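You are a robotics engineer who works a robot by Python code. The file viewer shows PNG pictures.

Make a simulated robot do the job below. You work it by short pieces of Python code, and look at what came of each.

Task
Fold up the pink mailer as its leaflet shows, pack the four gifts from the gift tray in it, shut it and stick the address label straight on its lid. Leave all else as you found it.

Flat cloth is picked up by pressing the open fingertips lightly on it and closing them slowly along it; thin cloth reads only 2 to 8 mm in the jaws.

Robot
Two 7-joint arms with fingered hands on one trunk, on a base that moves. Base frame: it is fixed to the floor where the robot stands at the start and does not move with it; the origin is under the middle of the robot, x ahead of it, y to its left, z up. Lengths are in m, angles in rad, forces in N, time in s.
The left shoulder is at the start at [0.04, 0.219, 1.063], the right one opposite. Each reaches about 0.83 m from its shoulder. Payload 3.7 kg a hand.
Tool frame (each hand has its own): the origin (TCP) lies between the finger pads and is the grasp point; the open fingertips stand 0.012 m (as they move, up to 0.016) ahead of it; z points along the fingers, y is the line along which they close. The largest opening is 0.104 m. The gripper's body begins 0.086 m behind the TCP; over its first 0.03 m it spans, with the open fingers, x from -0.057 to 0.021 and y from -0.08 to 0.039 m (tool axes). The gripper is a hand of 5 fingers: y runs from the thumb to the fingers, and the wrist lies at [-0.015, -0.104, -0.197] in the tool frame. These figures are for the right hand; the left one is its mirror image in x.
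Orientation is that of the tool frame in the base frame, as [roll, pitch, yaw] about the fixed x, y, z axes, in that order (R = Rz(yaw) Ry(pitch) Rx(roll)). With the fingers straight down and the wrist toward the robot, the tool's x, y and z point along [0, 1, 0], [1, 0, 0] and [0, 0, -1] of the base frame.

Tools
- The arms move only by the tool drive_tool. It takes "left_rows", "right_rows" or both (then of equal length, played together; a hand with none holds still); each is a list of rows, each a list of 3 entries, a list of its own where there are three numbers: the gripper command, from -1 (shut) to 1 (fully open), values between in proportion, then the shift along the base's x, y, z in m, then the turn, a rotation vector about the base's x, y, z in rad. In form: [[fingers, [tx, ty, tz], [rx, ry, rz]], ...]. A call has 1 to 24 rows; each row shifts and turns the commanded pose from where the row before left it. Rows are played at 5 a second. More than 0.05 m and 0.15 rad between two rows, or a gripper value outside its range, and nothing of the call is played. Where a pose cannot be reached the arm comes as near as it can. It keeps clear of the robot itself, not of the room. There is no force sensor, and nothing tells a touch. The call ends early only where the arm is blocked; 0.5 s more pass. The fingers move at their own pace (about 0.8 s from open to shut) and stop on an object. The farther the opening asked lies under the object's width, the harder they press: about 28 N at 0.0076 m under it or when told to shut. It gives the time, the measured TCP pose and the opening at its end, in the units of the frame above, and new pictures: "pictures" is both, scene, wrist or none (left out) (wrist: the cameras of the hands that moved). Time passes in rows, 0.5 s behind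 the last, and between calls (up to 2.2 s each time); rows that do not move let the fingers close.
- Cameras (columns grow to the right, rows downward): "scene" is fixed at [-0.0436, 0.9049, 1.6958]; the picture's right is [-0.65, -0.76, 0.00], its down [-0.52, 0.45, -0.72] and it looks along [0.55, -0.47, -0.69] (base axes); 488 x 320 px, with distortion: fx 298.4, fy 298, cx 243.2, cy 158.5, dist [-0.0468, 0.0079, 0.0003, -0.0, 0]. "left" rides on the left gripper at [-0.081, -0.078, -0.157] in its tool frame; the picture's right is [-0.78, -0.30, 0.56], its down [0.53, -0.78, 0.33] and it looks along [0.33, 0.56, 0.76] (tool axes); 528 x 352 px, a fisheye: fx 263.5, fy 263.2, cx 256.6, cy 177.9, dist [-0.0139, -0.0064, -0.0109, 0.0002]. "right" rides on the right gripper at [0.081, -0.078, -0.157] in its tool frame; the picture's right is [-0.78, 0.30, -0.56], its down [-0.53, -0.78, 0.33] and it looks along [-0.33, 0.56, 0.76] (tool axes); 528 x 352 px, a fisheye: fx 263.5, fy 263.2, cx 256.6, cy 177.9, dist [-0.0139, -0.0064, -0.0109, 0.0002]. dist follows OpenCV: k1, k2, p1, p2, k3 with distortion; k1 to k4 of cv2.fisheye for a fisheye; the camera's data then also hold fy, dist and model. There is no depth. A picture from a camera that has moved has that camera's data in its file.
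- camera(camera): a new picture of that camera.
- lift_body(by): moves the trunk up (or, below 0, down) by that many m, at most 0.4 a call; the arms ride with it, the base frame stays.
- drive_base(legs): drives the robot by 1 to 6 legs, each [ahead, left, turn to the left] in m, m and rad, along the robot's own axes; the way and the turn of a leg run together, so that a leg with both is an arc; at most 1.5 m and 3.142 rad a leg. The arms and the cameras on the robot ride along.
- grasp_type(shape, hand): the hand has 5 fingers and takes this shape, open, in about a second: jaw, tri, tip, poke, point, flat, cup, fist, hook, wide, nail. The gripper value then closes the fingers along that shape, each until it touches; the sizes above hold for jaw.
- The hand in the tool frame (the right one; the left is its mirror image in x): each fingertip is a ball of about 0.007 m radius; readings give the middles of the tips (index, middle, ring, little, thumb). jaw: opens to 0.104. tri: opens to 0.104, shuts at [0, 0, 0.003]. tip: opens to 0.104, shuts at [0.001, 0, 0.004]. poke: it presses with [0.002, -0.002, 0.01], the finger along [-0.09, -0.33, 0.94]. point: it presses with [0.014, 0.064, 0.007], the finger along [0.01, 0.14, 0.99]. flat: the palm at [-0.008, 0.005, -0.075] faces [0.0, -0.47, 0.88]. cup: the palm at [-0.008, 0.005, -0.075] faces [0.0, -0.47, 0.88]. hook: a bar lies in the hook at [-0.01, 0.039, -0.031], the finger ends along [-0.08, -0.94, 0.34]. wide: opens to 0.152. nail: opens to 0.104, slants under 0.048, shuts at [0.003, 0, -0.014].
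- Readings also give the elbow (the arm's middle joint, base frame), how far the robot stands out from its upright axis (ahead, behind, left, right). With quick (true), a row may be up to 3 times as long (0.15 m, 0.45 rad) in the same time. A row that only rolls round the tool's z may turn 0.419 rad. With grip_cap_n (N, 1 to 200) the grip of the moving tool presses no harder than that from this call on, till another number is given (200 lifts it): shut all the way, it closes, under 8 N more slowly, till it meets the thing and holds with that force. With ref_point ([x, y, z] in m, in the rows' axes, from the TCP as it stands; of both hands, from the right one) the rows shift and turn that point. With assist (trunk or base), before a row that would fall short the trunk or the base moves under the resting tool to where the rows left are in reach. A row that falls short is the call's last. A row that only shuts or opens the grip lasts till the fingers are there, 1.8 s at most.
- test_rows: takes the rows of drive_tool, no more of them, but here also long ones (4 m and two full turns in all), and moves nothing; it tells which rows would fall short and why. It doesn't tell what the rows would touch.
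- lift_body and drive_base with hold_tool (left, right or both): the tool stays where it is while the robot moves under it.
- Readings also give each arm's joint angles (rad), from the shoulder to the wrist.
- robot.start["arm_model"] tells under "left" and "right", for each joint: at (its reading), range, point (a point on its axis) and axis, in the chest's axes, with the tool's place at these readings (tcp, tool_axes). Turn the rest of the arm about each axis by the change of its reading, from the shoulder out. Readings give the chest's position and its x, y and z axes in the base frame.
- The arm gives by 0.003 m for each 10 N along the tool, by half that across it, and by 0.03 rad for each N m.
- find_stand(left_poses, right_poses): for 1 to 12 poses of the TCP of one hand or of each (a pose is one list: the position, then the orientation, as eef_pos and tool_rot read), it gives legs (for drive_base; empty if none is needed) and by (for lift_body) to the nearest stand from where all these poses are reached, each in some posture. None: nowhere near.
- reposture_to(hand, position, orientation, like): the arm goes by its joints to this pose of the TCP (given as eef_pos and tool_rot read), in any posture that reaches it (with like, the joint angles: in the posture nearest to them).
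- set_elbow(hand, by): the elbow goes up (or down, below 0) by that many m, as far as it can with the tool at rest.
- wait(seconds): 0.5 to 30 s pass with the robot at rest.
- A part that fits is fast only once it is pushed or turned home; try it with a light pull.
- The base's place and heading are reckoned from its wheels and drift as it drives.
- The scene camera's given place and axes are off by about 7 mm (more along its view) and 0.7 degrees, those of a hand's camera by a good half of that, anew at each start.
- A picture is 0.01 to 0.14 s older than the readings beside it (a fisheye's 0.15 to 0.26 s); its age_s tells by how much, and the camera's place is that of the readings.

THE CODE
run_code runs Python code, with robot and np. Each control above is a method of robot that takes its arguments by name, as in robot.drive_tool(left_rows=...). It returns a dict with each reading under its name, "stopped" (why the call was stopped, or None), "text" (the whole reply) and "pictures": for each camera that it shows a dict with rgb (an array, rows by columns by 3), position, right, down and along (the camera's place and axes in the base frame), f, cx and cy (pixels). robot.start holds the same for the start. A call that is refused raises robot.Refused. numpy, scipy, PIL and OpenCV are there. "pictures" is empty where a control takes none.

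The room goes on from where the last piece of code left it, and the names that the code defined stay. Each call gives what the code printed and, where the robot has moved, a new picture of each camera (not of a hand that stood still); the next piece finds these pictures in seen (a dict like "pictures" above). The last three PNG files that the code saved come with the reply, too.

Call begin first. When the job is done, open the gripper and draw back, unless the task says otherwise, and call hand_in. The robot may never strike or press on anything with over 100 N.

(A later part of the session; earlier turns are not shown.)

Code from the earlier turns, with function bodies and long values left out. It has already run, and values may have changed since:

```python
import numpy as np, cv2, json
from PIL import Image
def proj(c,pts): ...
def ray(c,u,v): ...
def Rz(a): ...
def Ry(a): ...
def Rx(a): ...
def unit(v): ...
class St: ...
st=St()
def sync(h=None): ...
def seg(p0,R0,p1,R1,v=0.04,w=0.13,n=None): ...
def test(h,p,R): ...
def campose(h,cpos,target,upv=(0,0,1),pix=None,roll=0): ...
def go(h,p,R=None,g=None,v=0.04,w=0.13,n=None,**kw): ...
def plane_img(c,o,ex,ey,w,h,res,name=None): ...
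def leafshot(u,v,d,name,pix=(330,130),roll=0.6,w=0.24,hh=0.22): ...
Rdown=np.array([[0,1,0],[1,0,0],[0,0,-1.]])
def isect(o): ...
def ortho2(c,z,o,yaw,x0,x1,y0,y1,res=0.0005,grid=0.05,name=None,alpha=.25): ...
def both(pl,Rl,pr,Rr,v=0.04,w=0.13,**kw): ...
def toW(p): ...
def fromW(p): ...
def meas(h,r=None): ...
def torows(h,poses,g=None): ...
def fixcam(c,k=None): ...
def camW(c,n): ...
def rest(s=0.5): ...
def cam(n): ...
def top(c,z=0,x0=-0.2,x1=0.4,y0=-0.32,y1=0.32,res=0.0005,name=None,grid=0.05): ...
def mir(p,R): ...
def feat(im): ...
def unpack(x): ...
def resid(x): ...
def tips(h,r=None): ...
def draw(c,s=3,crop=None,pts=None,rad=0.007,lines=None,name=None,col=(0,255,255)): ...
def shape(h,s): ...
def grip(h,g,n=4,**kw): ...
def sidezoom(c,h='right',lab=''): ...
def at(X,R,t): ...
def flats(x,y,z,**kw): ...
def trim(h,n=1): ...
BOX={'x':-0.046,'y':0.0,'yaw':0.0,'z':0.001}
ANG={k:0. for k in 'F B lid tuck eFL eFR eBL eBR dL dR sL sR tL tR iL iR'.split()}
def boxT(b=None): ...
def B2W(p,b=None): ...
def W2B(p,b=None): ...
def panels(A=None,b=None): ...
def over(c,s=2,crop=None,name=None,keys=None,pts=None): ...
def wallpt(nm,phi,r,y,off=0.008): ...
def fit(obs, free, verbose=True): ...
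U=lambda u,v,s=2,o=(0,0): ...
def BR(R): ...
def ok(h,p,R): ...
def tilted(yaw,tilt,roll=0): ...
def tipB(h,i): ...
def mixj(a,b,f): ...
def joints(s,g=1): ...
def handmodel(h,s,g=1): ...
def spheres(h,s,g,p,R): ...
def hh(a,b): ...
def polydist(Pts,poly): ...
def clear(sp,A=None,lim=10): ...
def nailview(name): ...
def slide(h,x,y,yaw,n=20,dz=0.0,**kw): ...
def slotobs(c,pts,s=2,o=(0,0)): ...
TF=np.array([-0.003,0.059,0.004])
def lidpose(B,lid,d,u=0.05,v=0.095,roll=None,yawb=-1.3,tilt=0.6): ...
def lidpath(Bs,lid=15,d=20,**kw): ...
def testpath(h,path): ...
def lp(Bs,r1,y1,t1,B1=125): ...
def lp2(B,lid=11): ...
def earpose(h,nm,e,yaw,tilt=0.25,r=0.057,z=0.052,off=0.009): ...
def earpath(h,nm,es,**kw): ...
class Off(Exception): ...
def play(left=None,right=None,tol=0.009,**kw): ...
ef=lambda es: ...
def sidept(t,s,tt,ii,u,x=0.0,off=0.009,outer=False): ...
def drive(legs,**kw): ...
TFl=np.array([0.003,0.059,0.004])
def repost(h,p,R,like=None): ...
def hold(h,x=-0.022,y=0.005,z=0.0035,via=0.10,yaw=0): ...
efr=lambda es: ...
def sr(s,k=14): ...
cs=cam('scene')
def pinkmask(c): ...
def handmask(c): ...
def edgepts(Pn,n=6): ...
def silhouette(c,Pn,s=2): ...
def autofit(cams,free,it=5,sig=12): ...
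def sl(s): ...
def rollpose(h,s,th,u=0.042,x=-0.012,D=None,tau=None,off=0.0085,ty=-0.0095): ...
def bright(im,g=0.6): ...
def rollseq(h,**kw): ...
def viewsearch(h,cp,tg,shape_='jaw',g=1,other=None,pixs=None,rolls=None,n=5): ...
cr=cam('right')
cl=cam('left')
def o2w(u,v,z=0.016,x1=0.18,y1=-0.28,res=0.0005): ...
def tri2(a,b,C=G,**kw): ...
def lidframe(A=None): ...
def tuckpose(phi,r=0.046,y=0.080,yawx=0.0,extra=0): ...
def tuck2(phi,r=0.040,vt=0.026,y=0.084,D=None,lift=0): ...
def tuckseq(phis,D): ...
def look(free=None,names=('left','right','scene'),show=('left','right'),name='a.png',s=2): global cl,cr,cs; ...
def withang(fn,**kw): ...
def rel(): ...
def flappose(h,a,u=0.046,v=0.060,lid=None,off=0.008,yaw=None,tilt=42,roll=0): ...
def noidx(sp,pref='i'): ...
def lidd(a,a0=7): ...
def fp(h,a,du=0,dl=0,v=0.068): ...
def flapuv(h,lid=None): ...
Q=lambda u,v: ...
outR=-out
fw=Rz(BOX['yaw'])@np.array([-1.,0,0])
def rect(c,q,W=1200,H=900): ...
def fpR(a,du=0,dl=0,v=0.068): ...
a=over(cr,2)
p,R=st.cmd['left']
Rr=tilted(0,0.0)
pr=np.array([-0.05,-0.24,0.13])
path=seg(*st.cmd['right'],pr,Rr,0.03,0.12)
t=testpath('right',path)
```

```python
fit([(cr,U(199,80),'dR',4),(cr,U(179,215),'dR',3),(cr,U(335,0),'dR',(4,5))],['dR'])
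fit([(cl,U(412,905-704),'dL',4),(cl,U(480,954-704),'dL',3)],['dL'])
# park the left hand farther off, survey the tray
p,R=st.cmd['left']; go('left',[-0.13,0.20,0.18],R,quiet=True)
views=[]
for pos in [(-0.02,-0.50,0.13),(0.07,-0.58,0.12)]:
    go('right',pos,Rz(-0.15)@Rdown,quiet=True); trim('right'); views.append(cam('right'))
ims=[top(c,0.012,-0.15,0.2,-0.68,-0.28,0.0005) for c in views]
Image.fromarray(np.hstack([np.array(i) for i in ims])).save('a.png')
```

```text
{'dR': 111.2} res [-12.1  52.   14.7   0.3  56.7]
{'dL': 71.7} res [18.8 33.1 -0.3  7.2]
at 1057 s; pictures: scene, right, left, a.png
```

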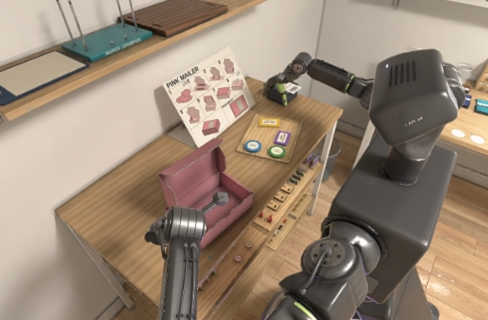

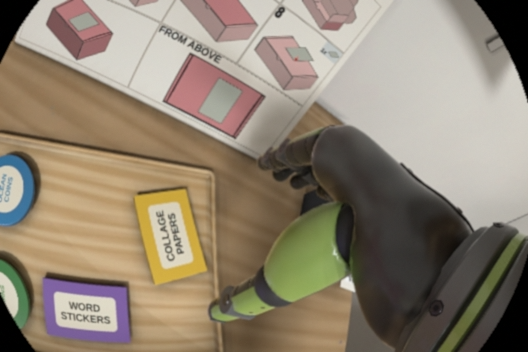

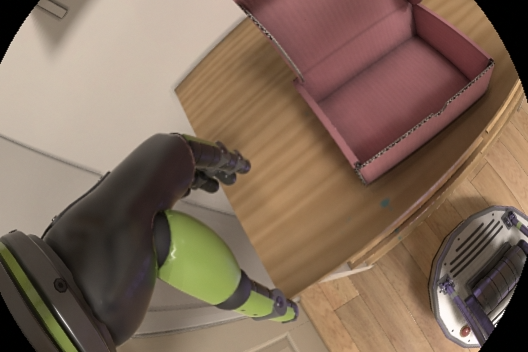

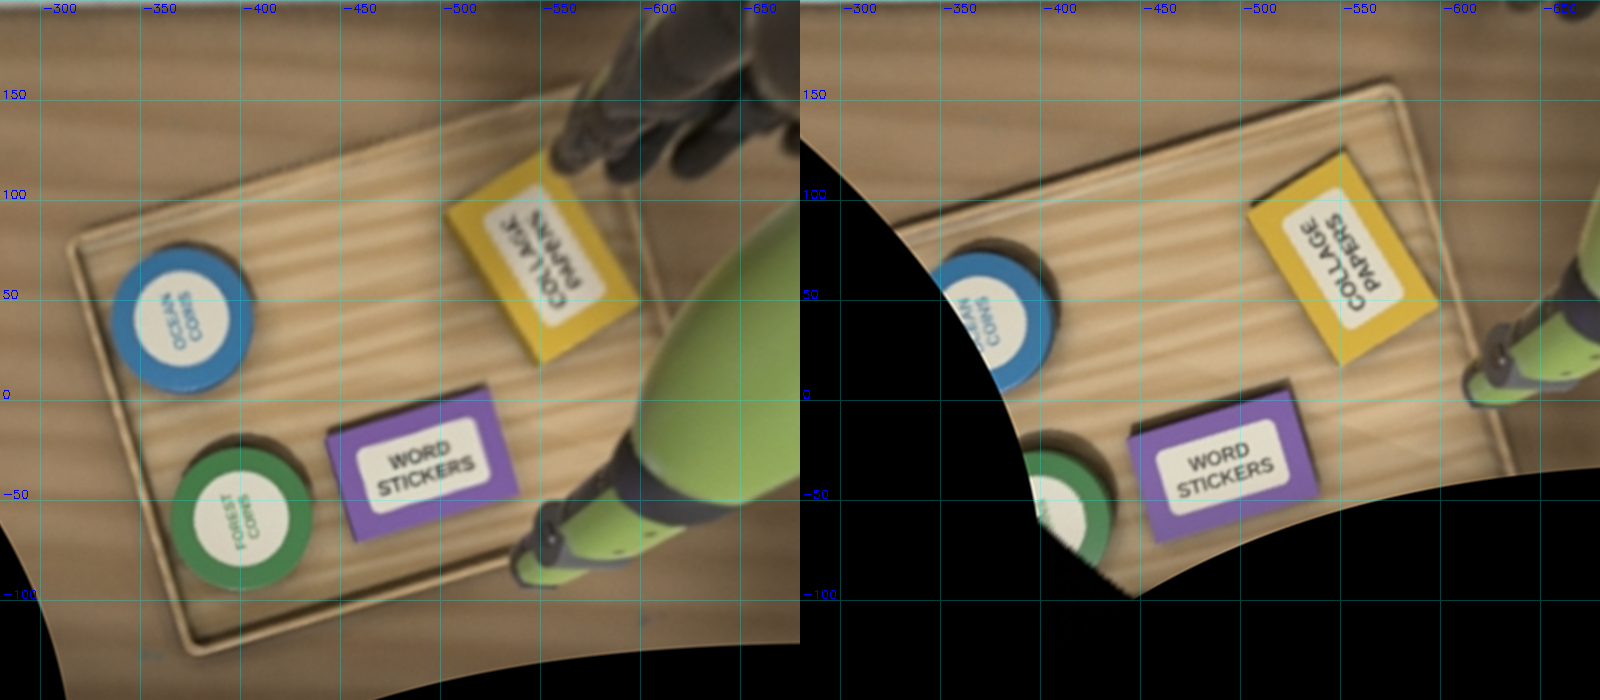

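```python
ANG.update(dR=105,dL=90)
fit([(cr,U(199,80),'dR',5),(cr,U(179,215),'dR',4),(cr,U(335,0),'dR',(5,6))],['dR'])
fit([(cl,U(412,905-704),'dL',5),(cl,U(480,954-704),'dL',4)],['dL'])
for cp,pix,roll in [((-0.22,-0.42,0.11),(120,200),0.6),((-0.22,-0.42,0.11),(120,200),0.0),((-0.2,-0.36,0.10),(130,220),-0.5),((-0.2,-0.36,0.10),(130,220),-0.9)]:
    p,R=campose('right',np.array(cp),[0.0,-0.45,0.01],pix=pix,roll=roll); sp=spheres('right','jaw',1,p,R)
    print(p,R[:,2],R[:,1],'minz',(sp[0][:,2]-sp[1]).min().round(3),clear(sp,lim=30),ok('right',p,R))
```

```text
{'dR': 102.0} res [11.  -4.5  6.4 -4.3 -0. ]
{'dL': 89.2} res [-0.9 -1.6 -0.8 -0.8]
[-0.105  -0.5044 -0.021 ] [ 0.8363  0.115  -0.5362] [ 0.2801 -0.9301  0.2375] minz -0.043 {'table': (-10.4, 't1')} True
[-0.0881 -0.5335  0.0248] [ 0.778  -0.0053 -0.6283] [ 0.506  -0.5874  0.6316] minz -0.021 {'table': (-7.8, 't2')} True
[-0.0735 -0.5039  0.0711] [ 0.7524 -0.3114 -0.5806] [ 0.5202 -0.2598  0.8136] minz 0.014 {'table': (14.1, 't3')} True
[-0.0551 -0.4885  0.0968] [ 0.718  -0.3955 -0.5728] [0.653  0.0981 0.751 ] minz 0.044 {} True
at 1059 s; pictures: scene
```

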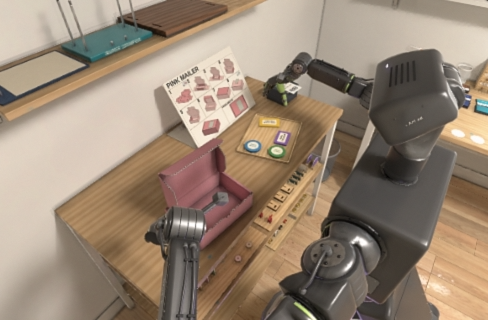

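```python
p,R=campose('right',np.array((-0.2,-0.36,0.11)),[0.0,-0.45,0.01],pix=(130,220),roll=-0.9)
path=seg(*st.cmd['right'],p+[0,0,0.03],R,0.03,0.12)+[(p,R)]; t=testpath('right',path); print(t,min((spheres('right','jaw',1,q[0],q[1])[0][:,2]).min() for q in path))
if t.startswith('every'):
    play(right=path); trim('right'); c3=cam('right'); views.append(c3); draw(c3,4,(20,90,300,330),name='a.png')
```

```text
every row is in reach 0.054714540778708146
right at [-0.0556 -0.4884  0.0994] err [-0.2625 -0.0301 -0.2676] rot err 0.002 open 0.0987
at 1065 s; pictures: scene, right, a.png
```

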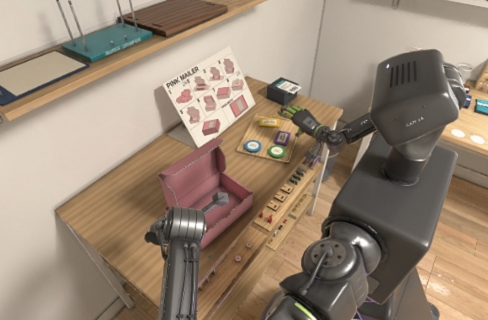

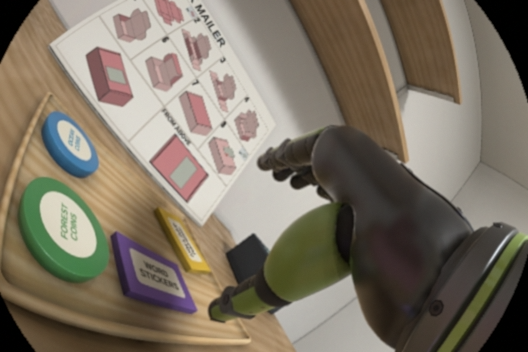

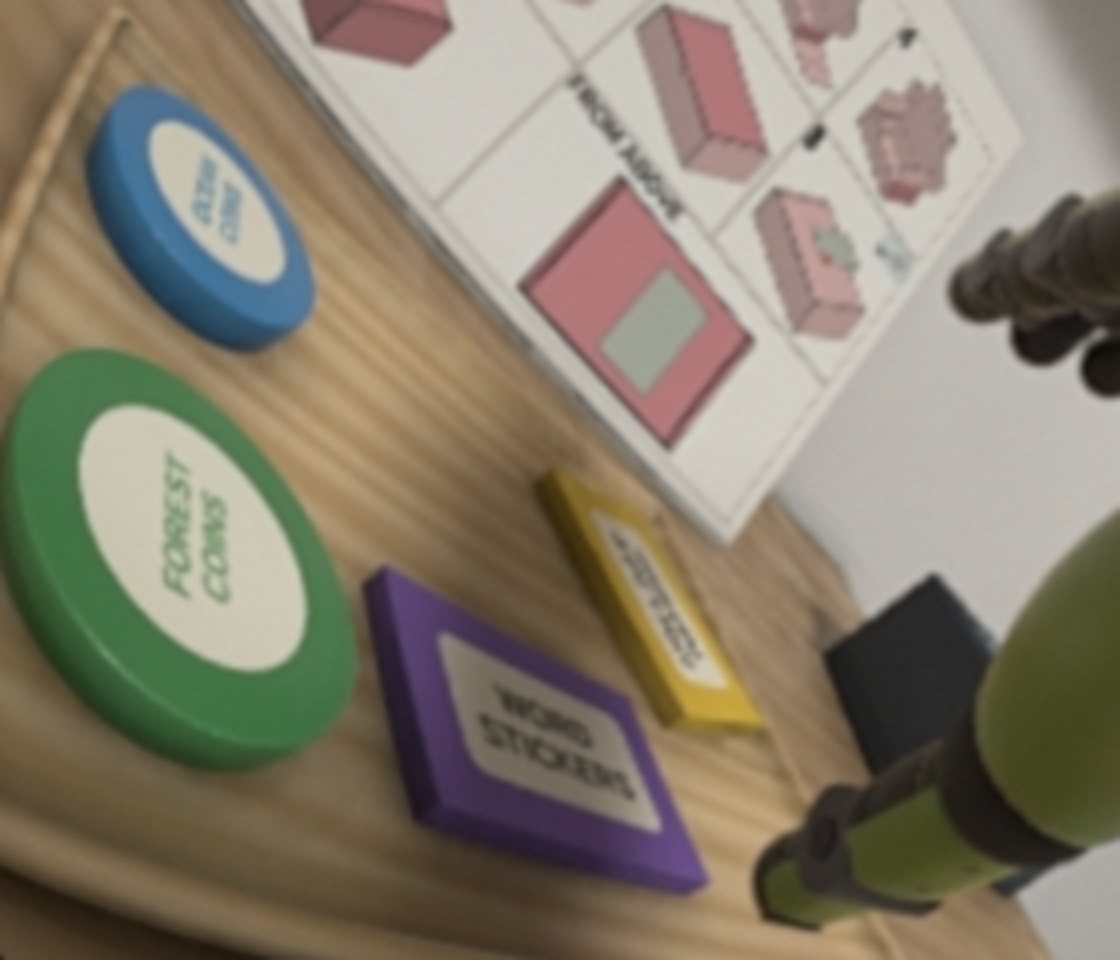

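```python
Q=lambda u,v:U(u,v,4,(20,90))
def o2px(c,u,v): return proj(c,np.array([0.2-v*0.0005,-0.28-u*0.0005,0.012]))
def T3(a,b,q):
    obs=[(views[0],*o2px(views[0],*a))] if a else []
    if b: obs.append((views[1],*o2px(views[1],b[0]-800,b[1])))
    obs.append((c3,*Q(*q))); 
    A=np.zeros((3,3)); B_=np.zeros(3)
    for c,u,v in obs:
        d=unit(ray(c,u,v)); M=np.eye(3)-np.outer(d,d); A+=M; B_+=M@c['position']
    X=np.linalg.solve(A,B_); return X,[np.round(proj(c,X)-[u,v],1) for c,u,v in obs]
def zbelow(X,q):
    d=unit(ray(c3,*Q(*q))); t=((X-c3['position'])[:2]@d[:2])/(d[:2]@d[:2]); return (c3['position']+t*d)[2]
for nm,a,b,q,qb in [('pA',(326,437),(1127,437),(386,567),(364,585)),('pD',(358,542),(1157,543),(440,800),(418,820)),('pC',(519,493),(1318,494),(707,880),(690,893)),('pB',(488,389),(1289,390),(625,640),None),
   ('y1',(447,210),(1246,212),(555,470),(537,487)),('y4',(541,366),(1342,366),(685,715),(668,728)),('y3',(640,301),(1439,302),(765,725),None),
   ('green',(242,518),None,(192,533),None),('blue',(182,318),None,(217,200),None),('trayBL',(72,243),None,(118,12),None)]:
    X,r=T3(a,b,q); print(nm,X,r,None if qb is None else round(zbelow(X,qb),4))
print(proj(c3,np.array([-0.124,-0.378,0.012])))
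draw(c3,4,(0,150,260,352),name='a.png'); rest()
```

```text
pA [-0.0185 -0.4432  0.0117] [array([0.1, 0.1]), array([-0.2, -0.2]), array([0. , 0.1])] 0.0049
pD [-0.0711 -0.4585  0.0123] [array([-0.5, -0.1]), array([-0. , -0.3]), array([0.8, 0.5])] 0.0055
pC [-0.0467 -0.539   0.012 ] [array([-0.4,  0. ]), array([ 0.1, -0.3]), array([0.5, 0.1])] 0.0061
pB [ 0.0061 -0.5185  0.0222] [array([-0.2, -3.6]), array([-4.7, -2.7]), array([4.7, 6.2])] None
y1 [ 0.0936 -0.5032  0.0136] [array([0. , 0.3]), array([0.2, 0. ]), array([-0.2, -0.4])] 0.0052
y4 [ 0.0171 -0.5503  0.0126] [array([ 0.1, -0.2]), array([-0.5, -0.3]), array([0.4, 0.5])] 0.006
y3 [ 0.0488 -0.5996  0.0127] [array([0. , 0.3]), array([0.3, 0.2]), array([-0.4, -0.4])] None
green [-0.0591 -0.4006  0.0155] [array([-0.5, -0.4]), array([0.6, 0.8])] None
blue [ 0.0393 -0.3712  0.0161] [array([-0.3, -0.2]), array([0.2, 0.4])] None
trayBL [ 0.0801 -0.3142  0.0094] [array([-0.5, -0.4]), array([0.3, 0.7])] None
[  3.7978 279.1549]
at 1068 s; pictures: scene, a.png
```

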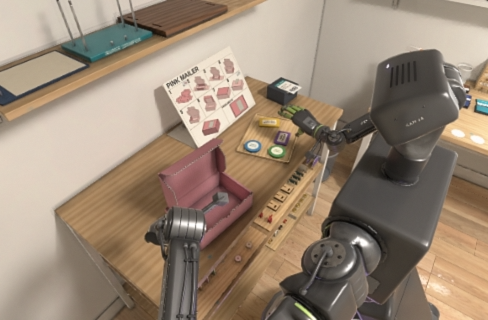

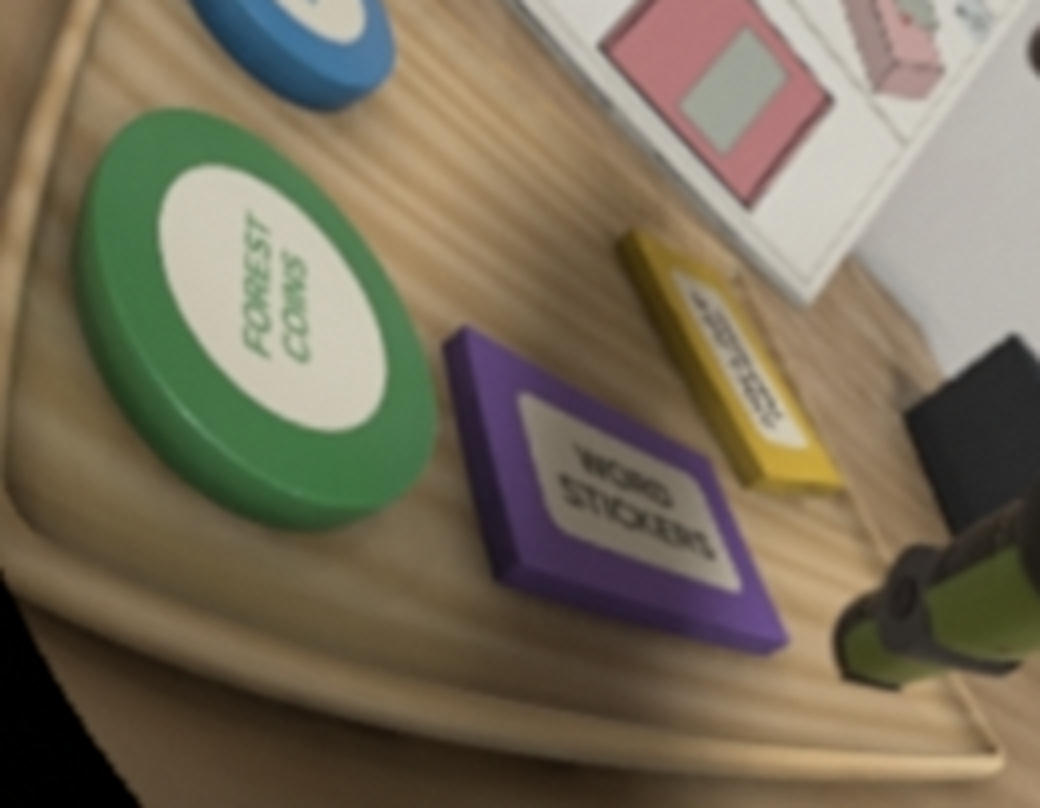

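```python
ANG.update(dR=105,dL=89,tuck=70,lid=1.5)
ZT=0.0053
gD=lambda D:(D-0.015)/0.052-1
cP=np.array([-0.0326,-0.4912]); yP=np.arctan2(0.0150,0.0526)
R=Rz(yP)@Rdown
go('right',np.r_[cP,0.10],R,quiet=True)
for g in (0.0,0.4):
    grip('right',g,n=4); rest(); print(g,np.array(st.last['right_fingertips'])*1000)
go('right',np.r_[cP,0.045],R,v=0.02,quiet=True); print(trim('right'))
c=cam('right'); t=tips('right'); t[:,2]=0.012
draw(c,4,(130,100,390,330),pts=t,name='a.png')
```

```text
0.0 [[  6.9  32.8   4. ]
 [-10.8  32.7   4.2]
 [-27.   32.9  -0.3]
 [-42.2  35.6 -12.7]
 [  0.5 -34.6   3.2]]
0.4 [[  5.6  43.    3.8]
 [-10.9  43.4   3.9]
 [-26.9  43.8   0. ]
 [-41.6  45.6 -12.9]
 [  0.7 -44.6   3.6]]
[-0.5 -0.9  0.6]
at 1079 s; pictures: scene, right, a.png
```

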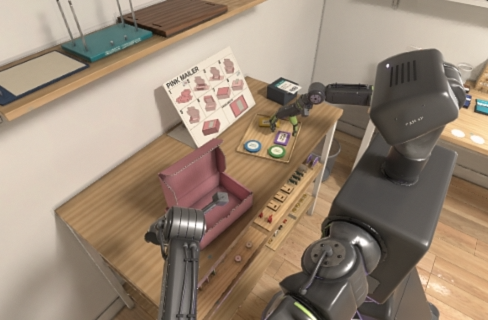

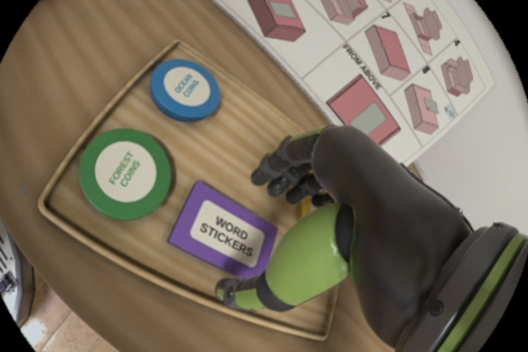

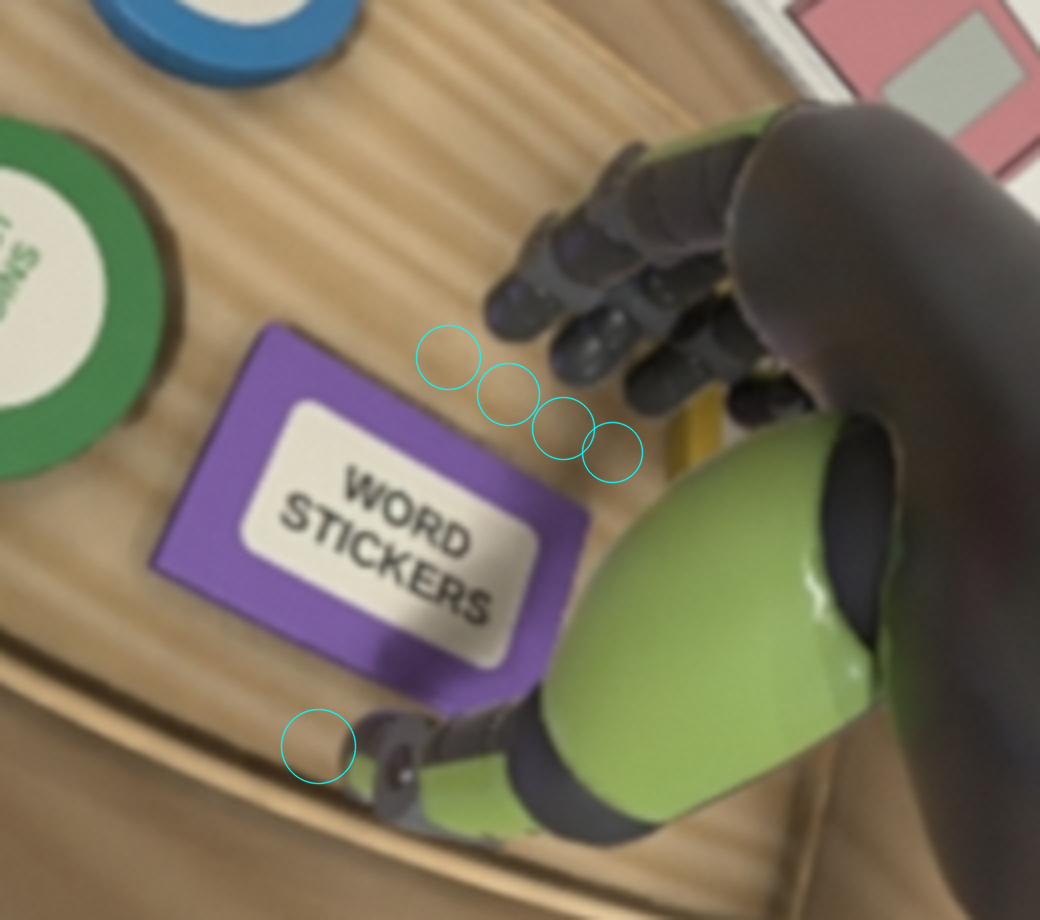

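```python
def down(h,zs,v=0.004):
    for z in zs:
        p,R=st.cmd[h]; go(h,[p[0],p[1],z],v=v,quiet=True); rest(); print('cmd %.1f'%(z*1000),'err',((meas(h)[0]-st.cmd[h][0])*1000).round(1),'tips z',(tips(h)[:,2]*1000).round(1))
down('right',[0.022,0.018,0.0165,0.015])
```

```text
cmd 22.0 err [ 0.7 -0.2 -0.7] tips z [17.4 17.2 21.  33.8 17.8]
cmd 18.0 err [-1.4  0.2 -1.2] tips z [12.9 12.7 16.5 29.3 13.3]
cmd 16.5 err [0.  0.1 1. ] tips z [13.7 13.6 17.4 30.3 13.9]
cmd 15.0 err [ 1.1 -1.   1.9] tips z [13.4 13.  17.2 30.  13. ]
at 1087 s; pictures: scene, right
```

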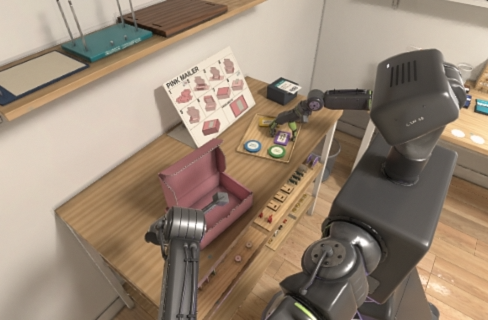

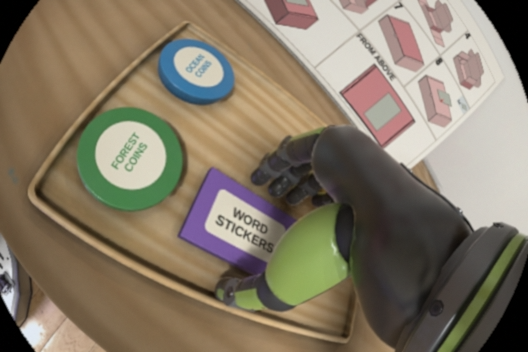

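```python
r=grip('right',-1,n=6,grip_cap_n=10); print(r['right_opening'],np.array(r['right_fingertips'])*1000,(tips('right')[:,2]*1000).round(1))
p,R=st.cmd['right']; go('right',p+[0,0,0.035],v=0.005); rest(); print(st.last['right_opening'])
c=cam('right'); draw(c,4,(130,100,390,330),name='a.png')
```

```text
0.0488 [[  6.4  31.2   4.3]
 [-10.8  31.4   4.4]
 [-28.1  29.8  -0.1]
 [-43.   27.1 -12. ]
 [  0.9 -33.9   2.9]] [13.1 12.9 17.3 29.1 14.1]
right at [-0.0324 -0.4927  0.0493] err [ 0.1656 -1.5272 -0.7   ] rot err 0.006 open 0.0481
0.0481
at 1093 s; pictures: scene, right, a.png
```

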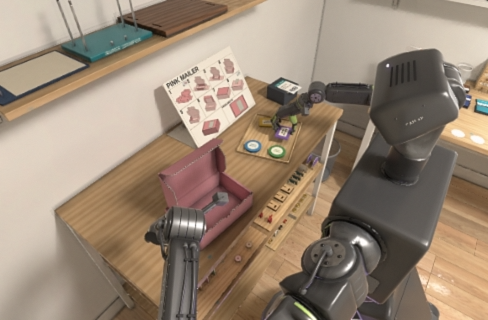

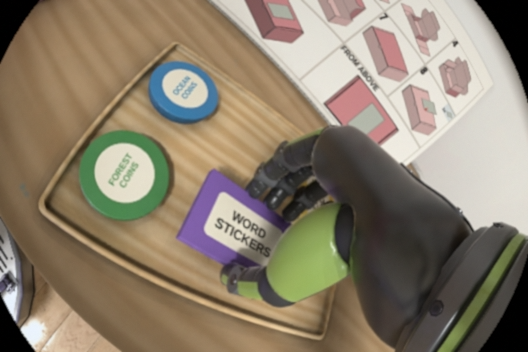

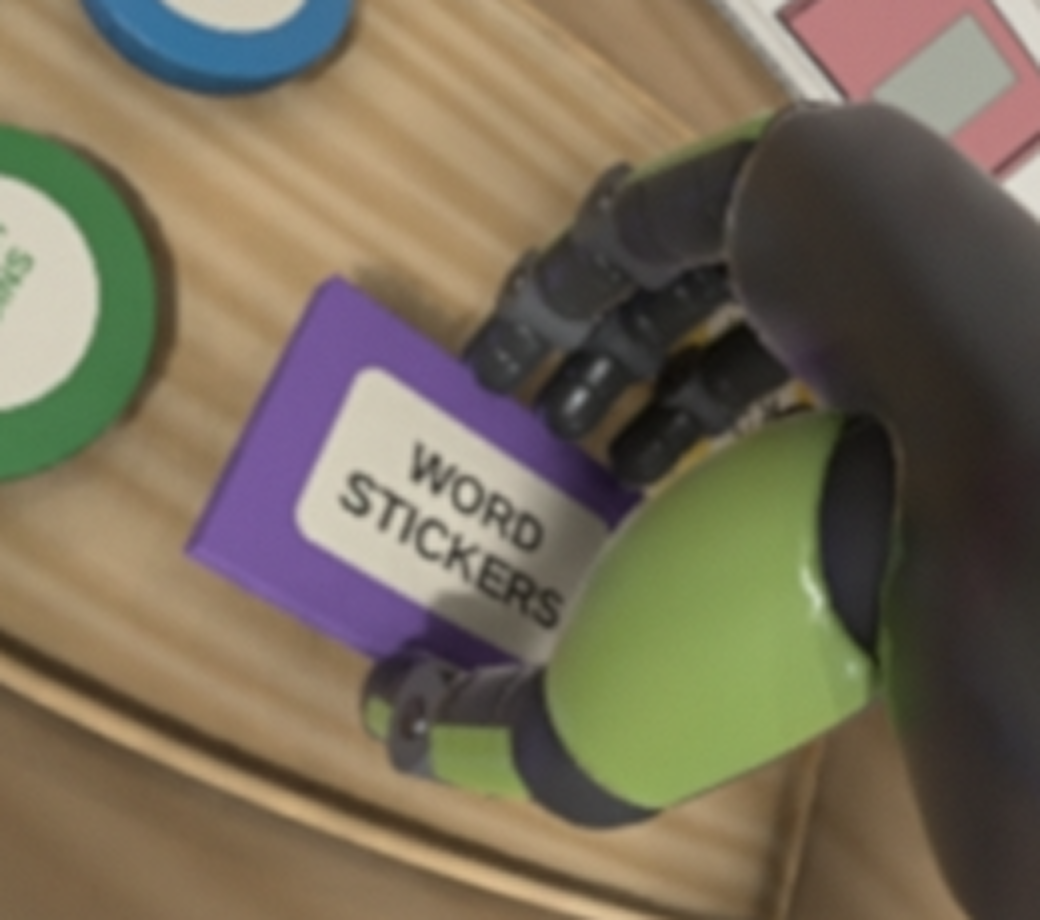

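```python
go('left',[-0.10,0.31,0.18],quiet=True); rest(1.0); print(st.last['right_opening'],np.array(st.last['right_fingertips'])[[0,1,2,4]]*1000)
c2=cam('right'); Image.fromarray(np.hstack([draw(c,3,(150,130,330,300)),draw(c2,3,(150,130,330,300))])).save('a.png')
spL=spheres('left','jaw',1,*meas('left'))
def boxpath(y,x=0.0,z=0.03):
    R=tilted(0,0); p,R0=st.cmd['right']
    w=[(np.array([p[0],p[1],0.06]),R0),(B2W([-0.035,-0.22,0.105]),R),(B2W([-0.035,y,0.105]),R),(B2W([x,y,0.085]),R),(B2W([x,y,z]),R)]
    path=[]; q=(p,R0)
    for i,b in enumerate(w): path+=seg(*q,*b,0.025 if i<3 else 0.012,0.08); q=b
    return path
path=boxpath(0.052); print(len(path),testpath('right',path))
for q in path[10::2]: sp=spheres('right','jaw',0.2,q[0],q[1]); print(W2B(q[0]).round(3),clear(sp,lim=14),hh(sp,spL)[0])
for y in (0.052,-0.033):
  for x in (-0.01,0,0.01): print(x,y,clear(spheres('right','jaw',0.45,B2W([x,y,0.012]),tilted(0,0)),lim=14))
```

```text
0.0477 [[  6.4  31.2   4.3]
 [-10.6  30.9   4.7]
 [-27.9  27.9   0.5]
 [  0.4 -34.    2.8]]
32 every row is in reach
[-0.027 -0.243  0.101] {} 363.6
[-0.035 -0.195  0.105] {} 312.9
[-0.035 -0.146  0.105] {} 265.7
[-0.035 -0.096  0.105] {'dR': (7.0, 'i1')} 218.8
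[-0.035 -0.047  0.105] {'dR': (8.0, 'l2')} 173.0
[-0.035  0.003  0.105] {} 129.2
[-0.035  0.052  0.105] {} 89.6
[-0.017  0.052  0.095] {} 102.8
[0.    0.052 0.085] {} 117.5
[0.    0.052 0.063] {} 131.2
[0.    0.052 0.041] {} 140.4
-0.01 0.052 {'base': (-0.0, 'm3'), 'F': (13.8, 't3'), 'table': (2.0, 'm3')}
0 0.052 {'base': (-0.0, 'm3'), 'table': (2.0, 'm3')}
0.01 0.052 {'base': (-0.0, 'm3'), 'B': (9.3, 'm1'), 'table': (2.0, 'm3')}
-0.01 -0.033 {'base': (-0.0, 'm3'), 'F': (13.8, 't3'), 'table': (2.0, 'm3')}
0 -0.033 {'base': (-0.0, 'm3'), 'dR': (9.9, 'palm'), 'table': (2.0, 'm3')}
0.01 -0.033 {'base': (-0.0, 'm3'), 'B': (9.3, 'm1'), 'dR': (6.0, 'palm'), 'table': (2.0, 'm3')}
at 1098 s; pictures: scene, left, a.png
```

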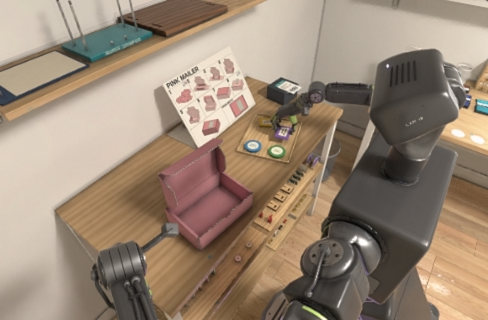

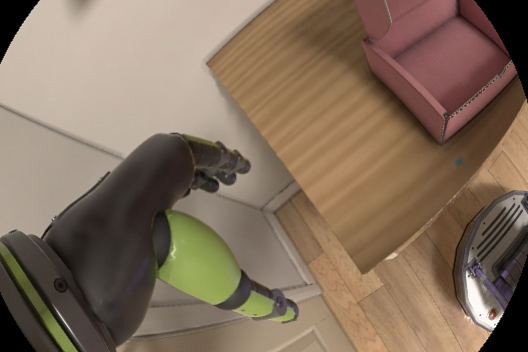

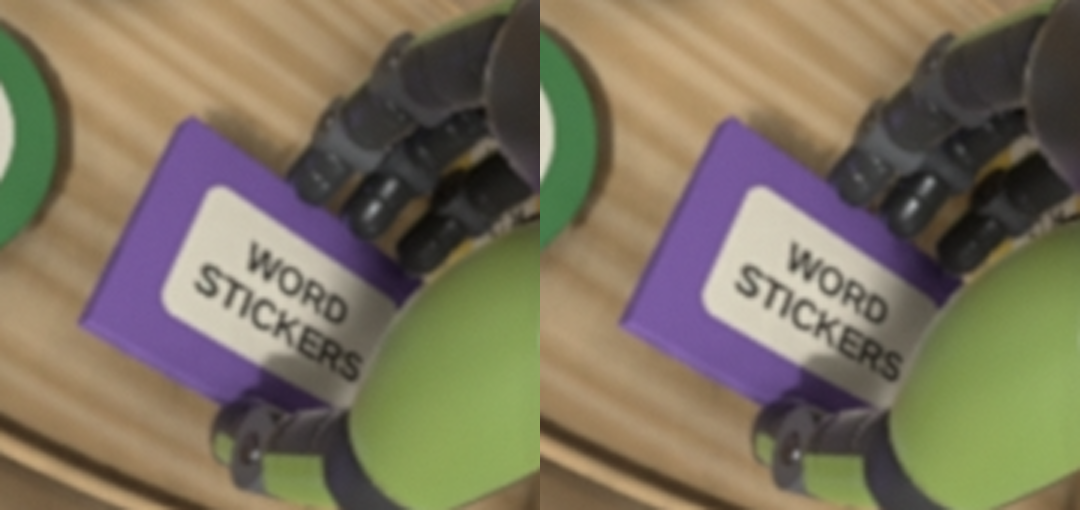

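```python
def boxpath(y,x=0.0,z=0.03):
    R=tilted(0,0); p,R0=st.cmd['right']
    w=[(np.array([p[0],p[1],max(p[2],0.06)]),R0),(B2W([-0.042,-0.22,0.105]),R),(B2W([-0.042,y,0.105]),R),(B2W([x,y,0.08]),R),(B2W([x,y,z]),R)]
    path=[]; q=(p,R0)
    for i,b in enumerate(w): path+=seg(*q,*b,0.025 if i<3 else 0.012,0.08); q=b
    return path
play(right=boxpath(0.050,-0.002,0.028)); rest(); print(st.last['right_opening'],np.array(st.last['right_fingertips'])[[0,1,2,4]]*1000)
cr=cam('right'); over(cr,2,name='a.png')
```

```text
right at [-0.0323  0.0349  0.0292] err [0.2988 0.4483 0.2   ] rot err 0.004 open 0.0
0.0 [[  6.5   4.3   3.5]
 [-11.    2.    3. ]
 [-27.3   2.7   0. ]
 [  0.   -3.7   2. ]]
at 1109 s; pictures: scene, right, a.png
```

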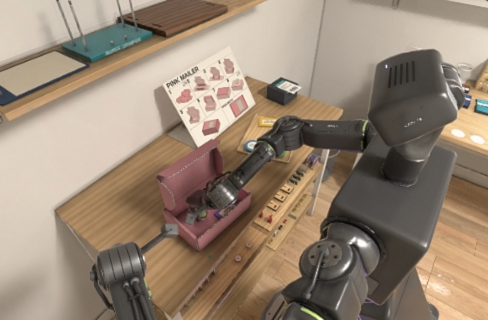

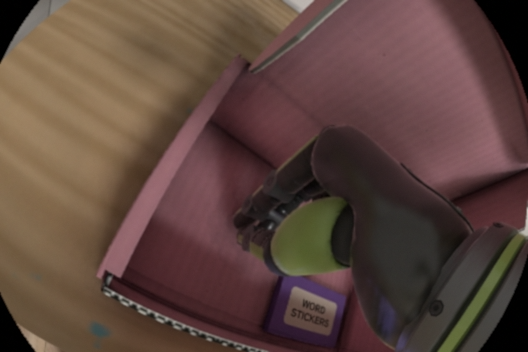

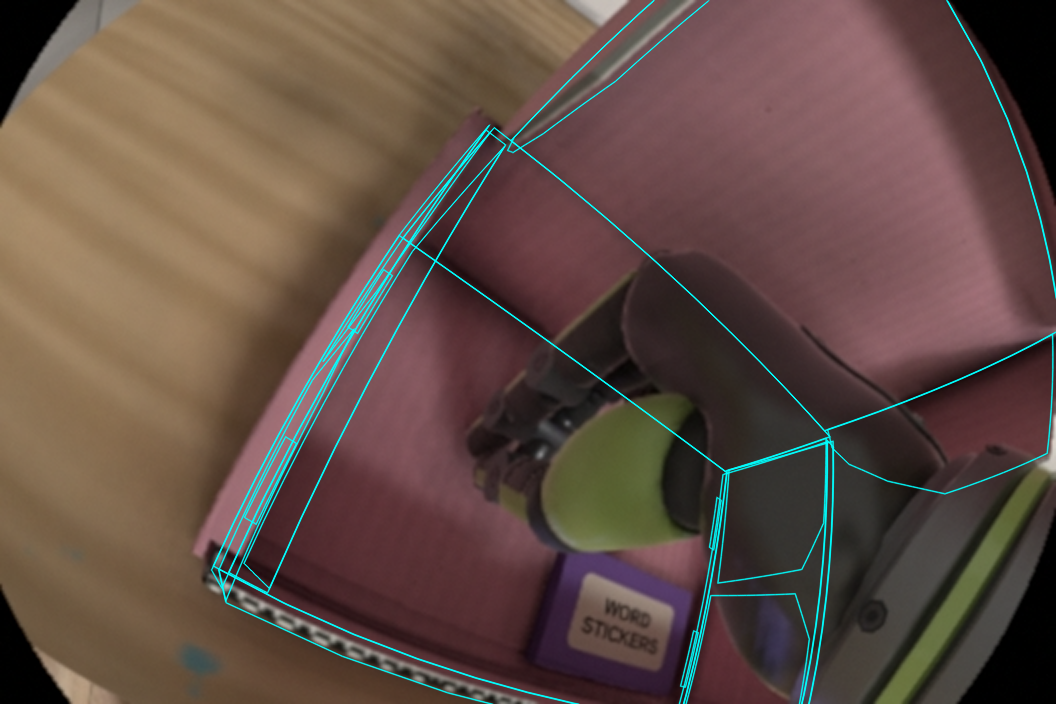

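```python
R=tilted(0,0); go('right',B2W([-0.02,0.03,0.10]),R,v=0.02,quiet=True); go('right',B2W([-0.04,-0.11,0.115]),R,v=0.025,quiet=True); trim('right')
look(['x','y','yaw'],show=('right',),name='b.png')
def topB(c,z,res=0.0003,xr=0.1,yr=0.14):
    xs=np.arange(xr,-xr,-res); ys=np.arange(yr,-yr,-res); X,Y=np.meshgrid(xs,ys,indexing='ij')
    uv=proj(c,B2W(np.c_[X.ravel(),Y.ravel(),np.full(X.size,z)])).reshape(*X.shape,2).astype(np.float32)
    im=cv2.remap(np.ascontiguousarray(c['rgb']),uv[...,0],uv[...,1],cv2.INTER_CUBIC); im=np.ascontiguousarray(bright(im,0.75))
    for x in np.arange(-0.1,0.11,0.025):
        v=int(round((xr-x)/res)); cv2.line(im,(0,v),(im.shape[1],v),(0,255,255),1) if abs(round(x*1000))%50==0 else None; cv2.putText(im,'%d'%round(x*1000),(2,v-2),0,0.45,(0,0,255),1)
    for y in np.arange(-0.125,0.13,0.025):
        u=int(round((yr-y)/res)); cv2.line(im,(u,0),(u,im.shape[0]),(0,255,255),1) if abs(round(y*1000))%50==0 else None; cv2.putText(im,'%d'%round(y*1000),(u+2,12),0,0.45,(0,0,255),1)
    return im
Image.fromarray(topB(cr,0.008)).save('a.png')
```

```text
{'x': -34.4, 'y': -10.7, 'yaw': -5.7} n [36, 81, 114] med 1.38
at 1115 s; pictures: scene, right, b.png, a.png
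```

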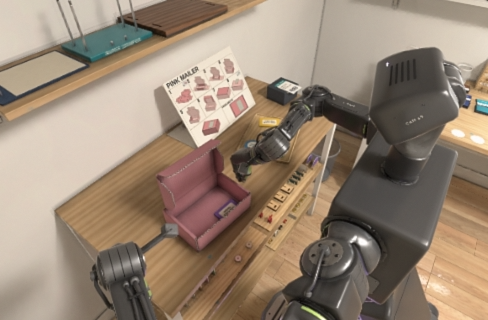

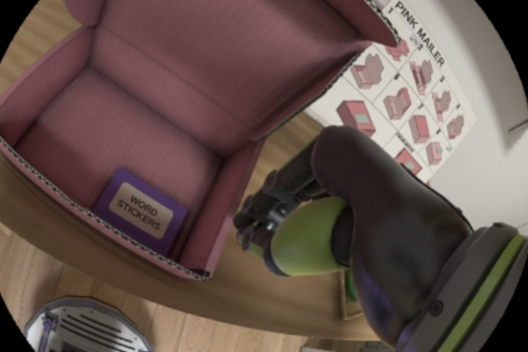

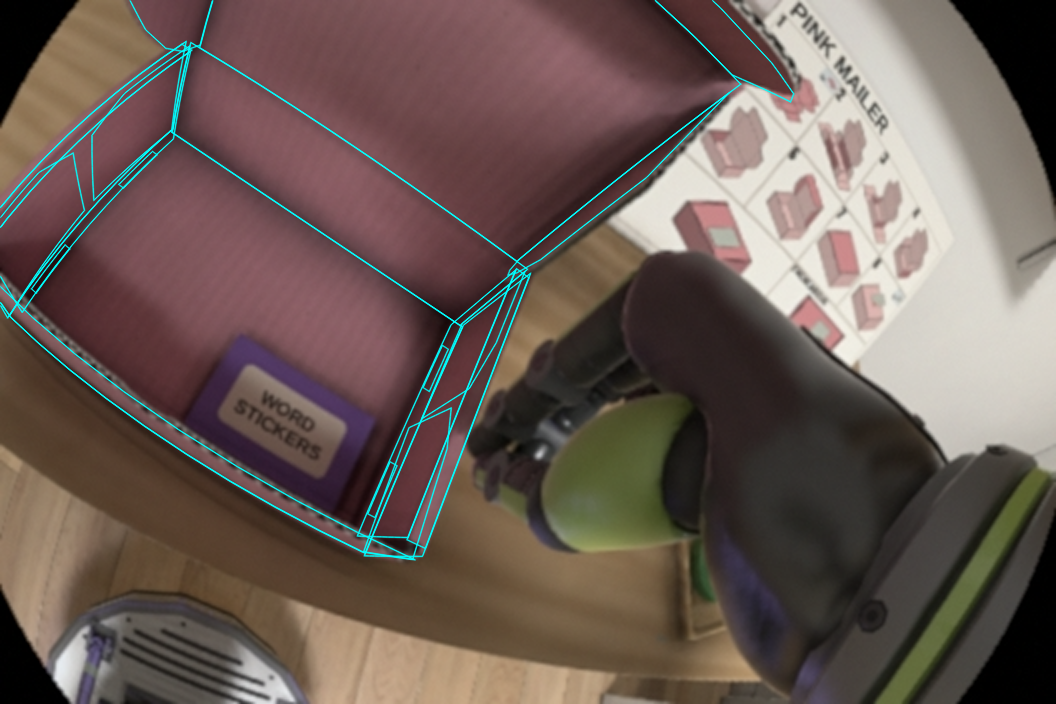

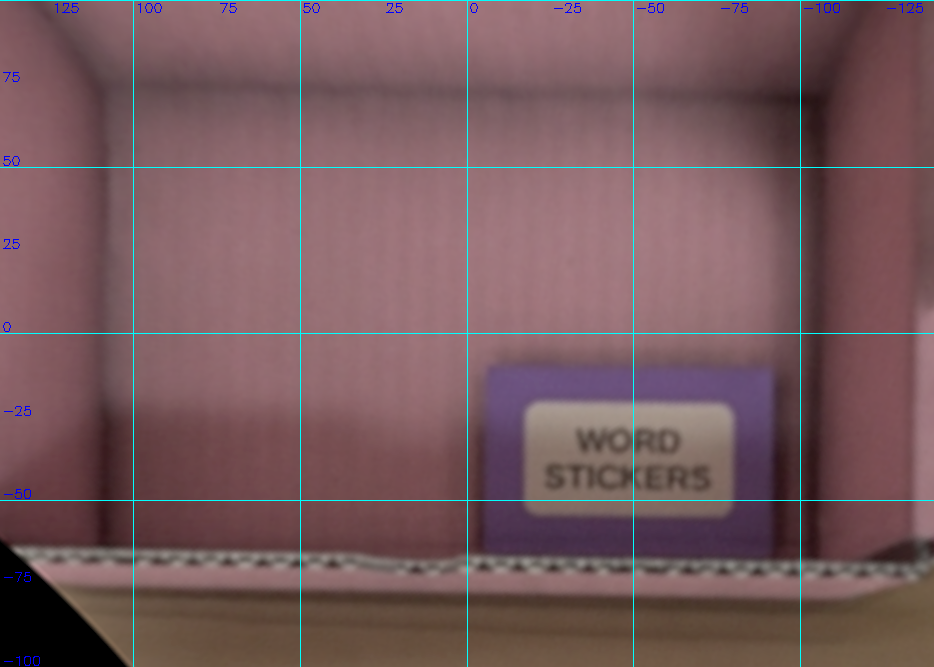

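```python
BOX.update(x=-0.0355,y=-0.0115,yaw=np.radians(-6.8)); ANG.update(dR=101)
R=tilted(0,-0.03); T2=np.array([-0.0025,0.059,0.0035])
for x,y in [(-0.045,-0.043),(-0.02,-0.035),(0.005,-0.028),(0.012,-0.028)]:
    p=at(B2W([x,y,0.015]),R,T2); print(x,y,clear(spheres('right','jaw',1,p,R),lim=12))
go('right',at(B2W([-0.045,-0.043,0.11]),R,T2),R,g=1,quiet=True); print(trim('right'))
go('right',at(B2W([-0.045,-0.043,0.024]),R,T2),R,v=0.015,quiet=True)
down('right',[st.cmd['right'][0][2]-d for d in (0.006,0.008,0.010,0.0115)])
```

```text
-0.045 -0.043 {'base': (6.5, 'm3'), 'F': (7.1, 'i1'), 'table': (8.5, 'm3')}
-0.02 -0.035 {'base': (6.5, 'm3'), 'table': (8.5, 'm3')}
0.005 -0.028 {'base': (6.5, 'm3'), 'F': (-1.7, 't1'), 'table': (8.5, 'm3')}
0.012 -0.028 {'base': (6.5, 'm3'), 'F': (-7.1, 't1'), 'table': (8.5, 'm3')}
[-0.2 -0.4 -0.1]
cmd 24.3 err [-0.8  0.3 -1.1] tips z [17.9 17.4 21.8 40.5 22.6]
cmd 22.3 err [ 0.4 -2.   0. ] tips z [17.2 16.7 21.2 39.9 21.5]
cmd 20.3 err [-0.7  0.9  3.6] tips z [19.2 18.7 23.1 41.8 22.7]
cmd 18.8 err [-1.2  0.6  4.8] tips z [19.1 18.6 23.  41.6 22.2]
at 1127 s; pictures: scene, right
```

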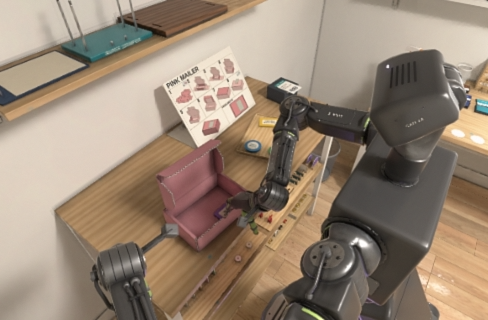

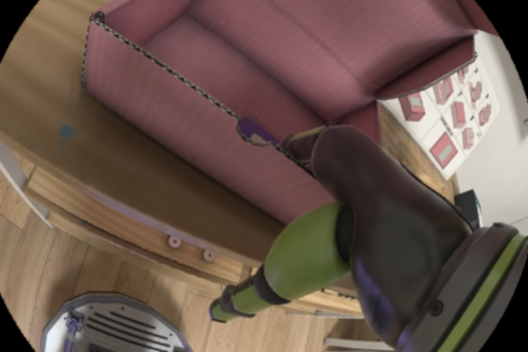

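```python
p,R=st.cmd['right']; go('right',[p[0],p[1],0.0212],v=0.003,quiet=True)
d=B2W([0.030,0.010,0])-B2W([0,0,0]); go('right',st.cmd['right'][0]+d,v=0.003); rest()
look(['x','y','yaw'],show=('right',),name='a.png')
```

```text
right at [-0.1131 -0.0327  0.024 ] err [-0.6063  0.3608  2.8   ] rot err 0.011 open 0.1008
{'x': -33.1, 'y': -9.4, 'yaw': -7.0} n [37, 47, 86] med 1.64
at 1133 s; pictures: scene, right, a.png
```

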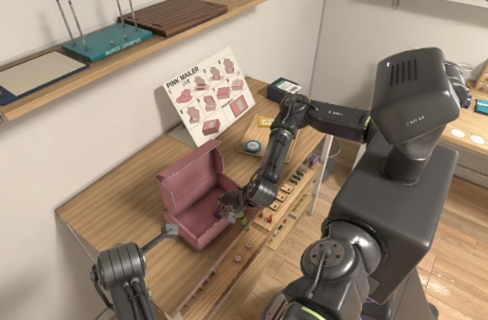

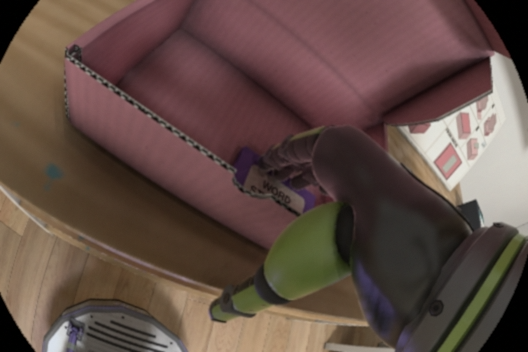

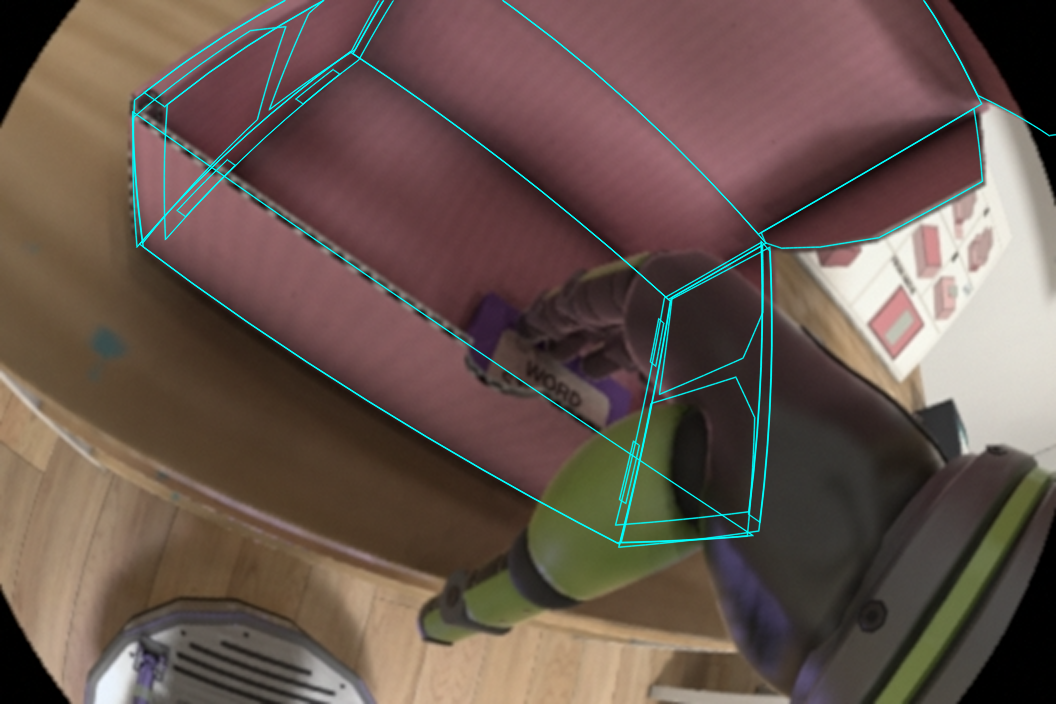

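```python
p,R=st.cmd['right']; go('right',p+[0,0,0.02],v=0.006,quiet=True); go('right',p+[0,0,0.10],v=0.025,quiet=True)
R=tilted(0,0); go('right',B2W([-0.05,-0.06,0.125]),R,g=0,v=0.025,quiet=True); go('right',B2W([-0.04,-0.11,0.125]),R,g=-0.8,v=0.025,quiet=True); trim('right')
look(['x','y','yaw'],show=None)
Image.fromarray(np.vstack([topB(cr,0.009),topB(cr,0.0745)])).save('a.png')
```

```text
{'x': -33.5, 'y': -9.6, 'yaw': -5.4} n [38, 88, 113] med 1.34
at 1141 s; pictures: scene, right, a.png
```

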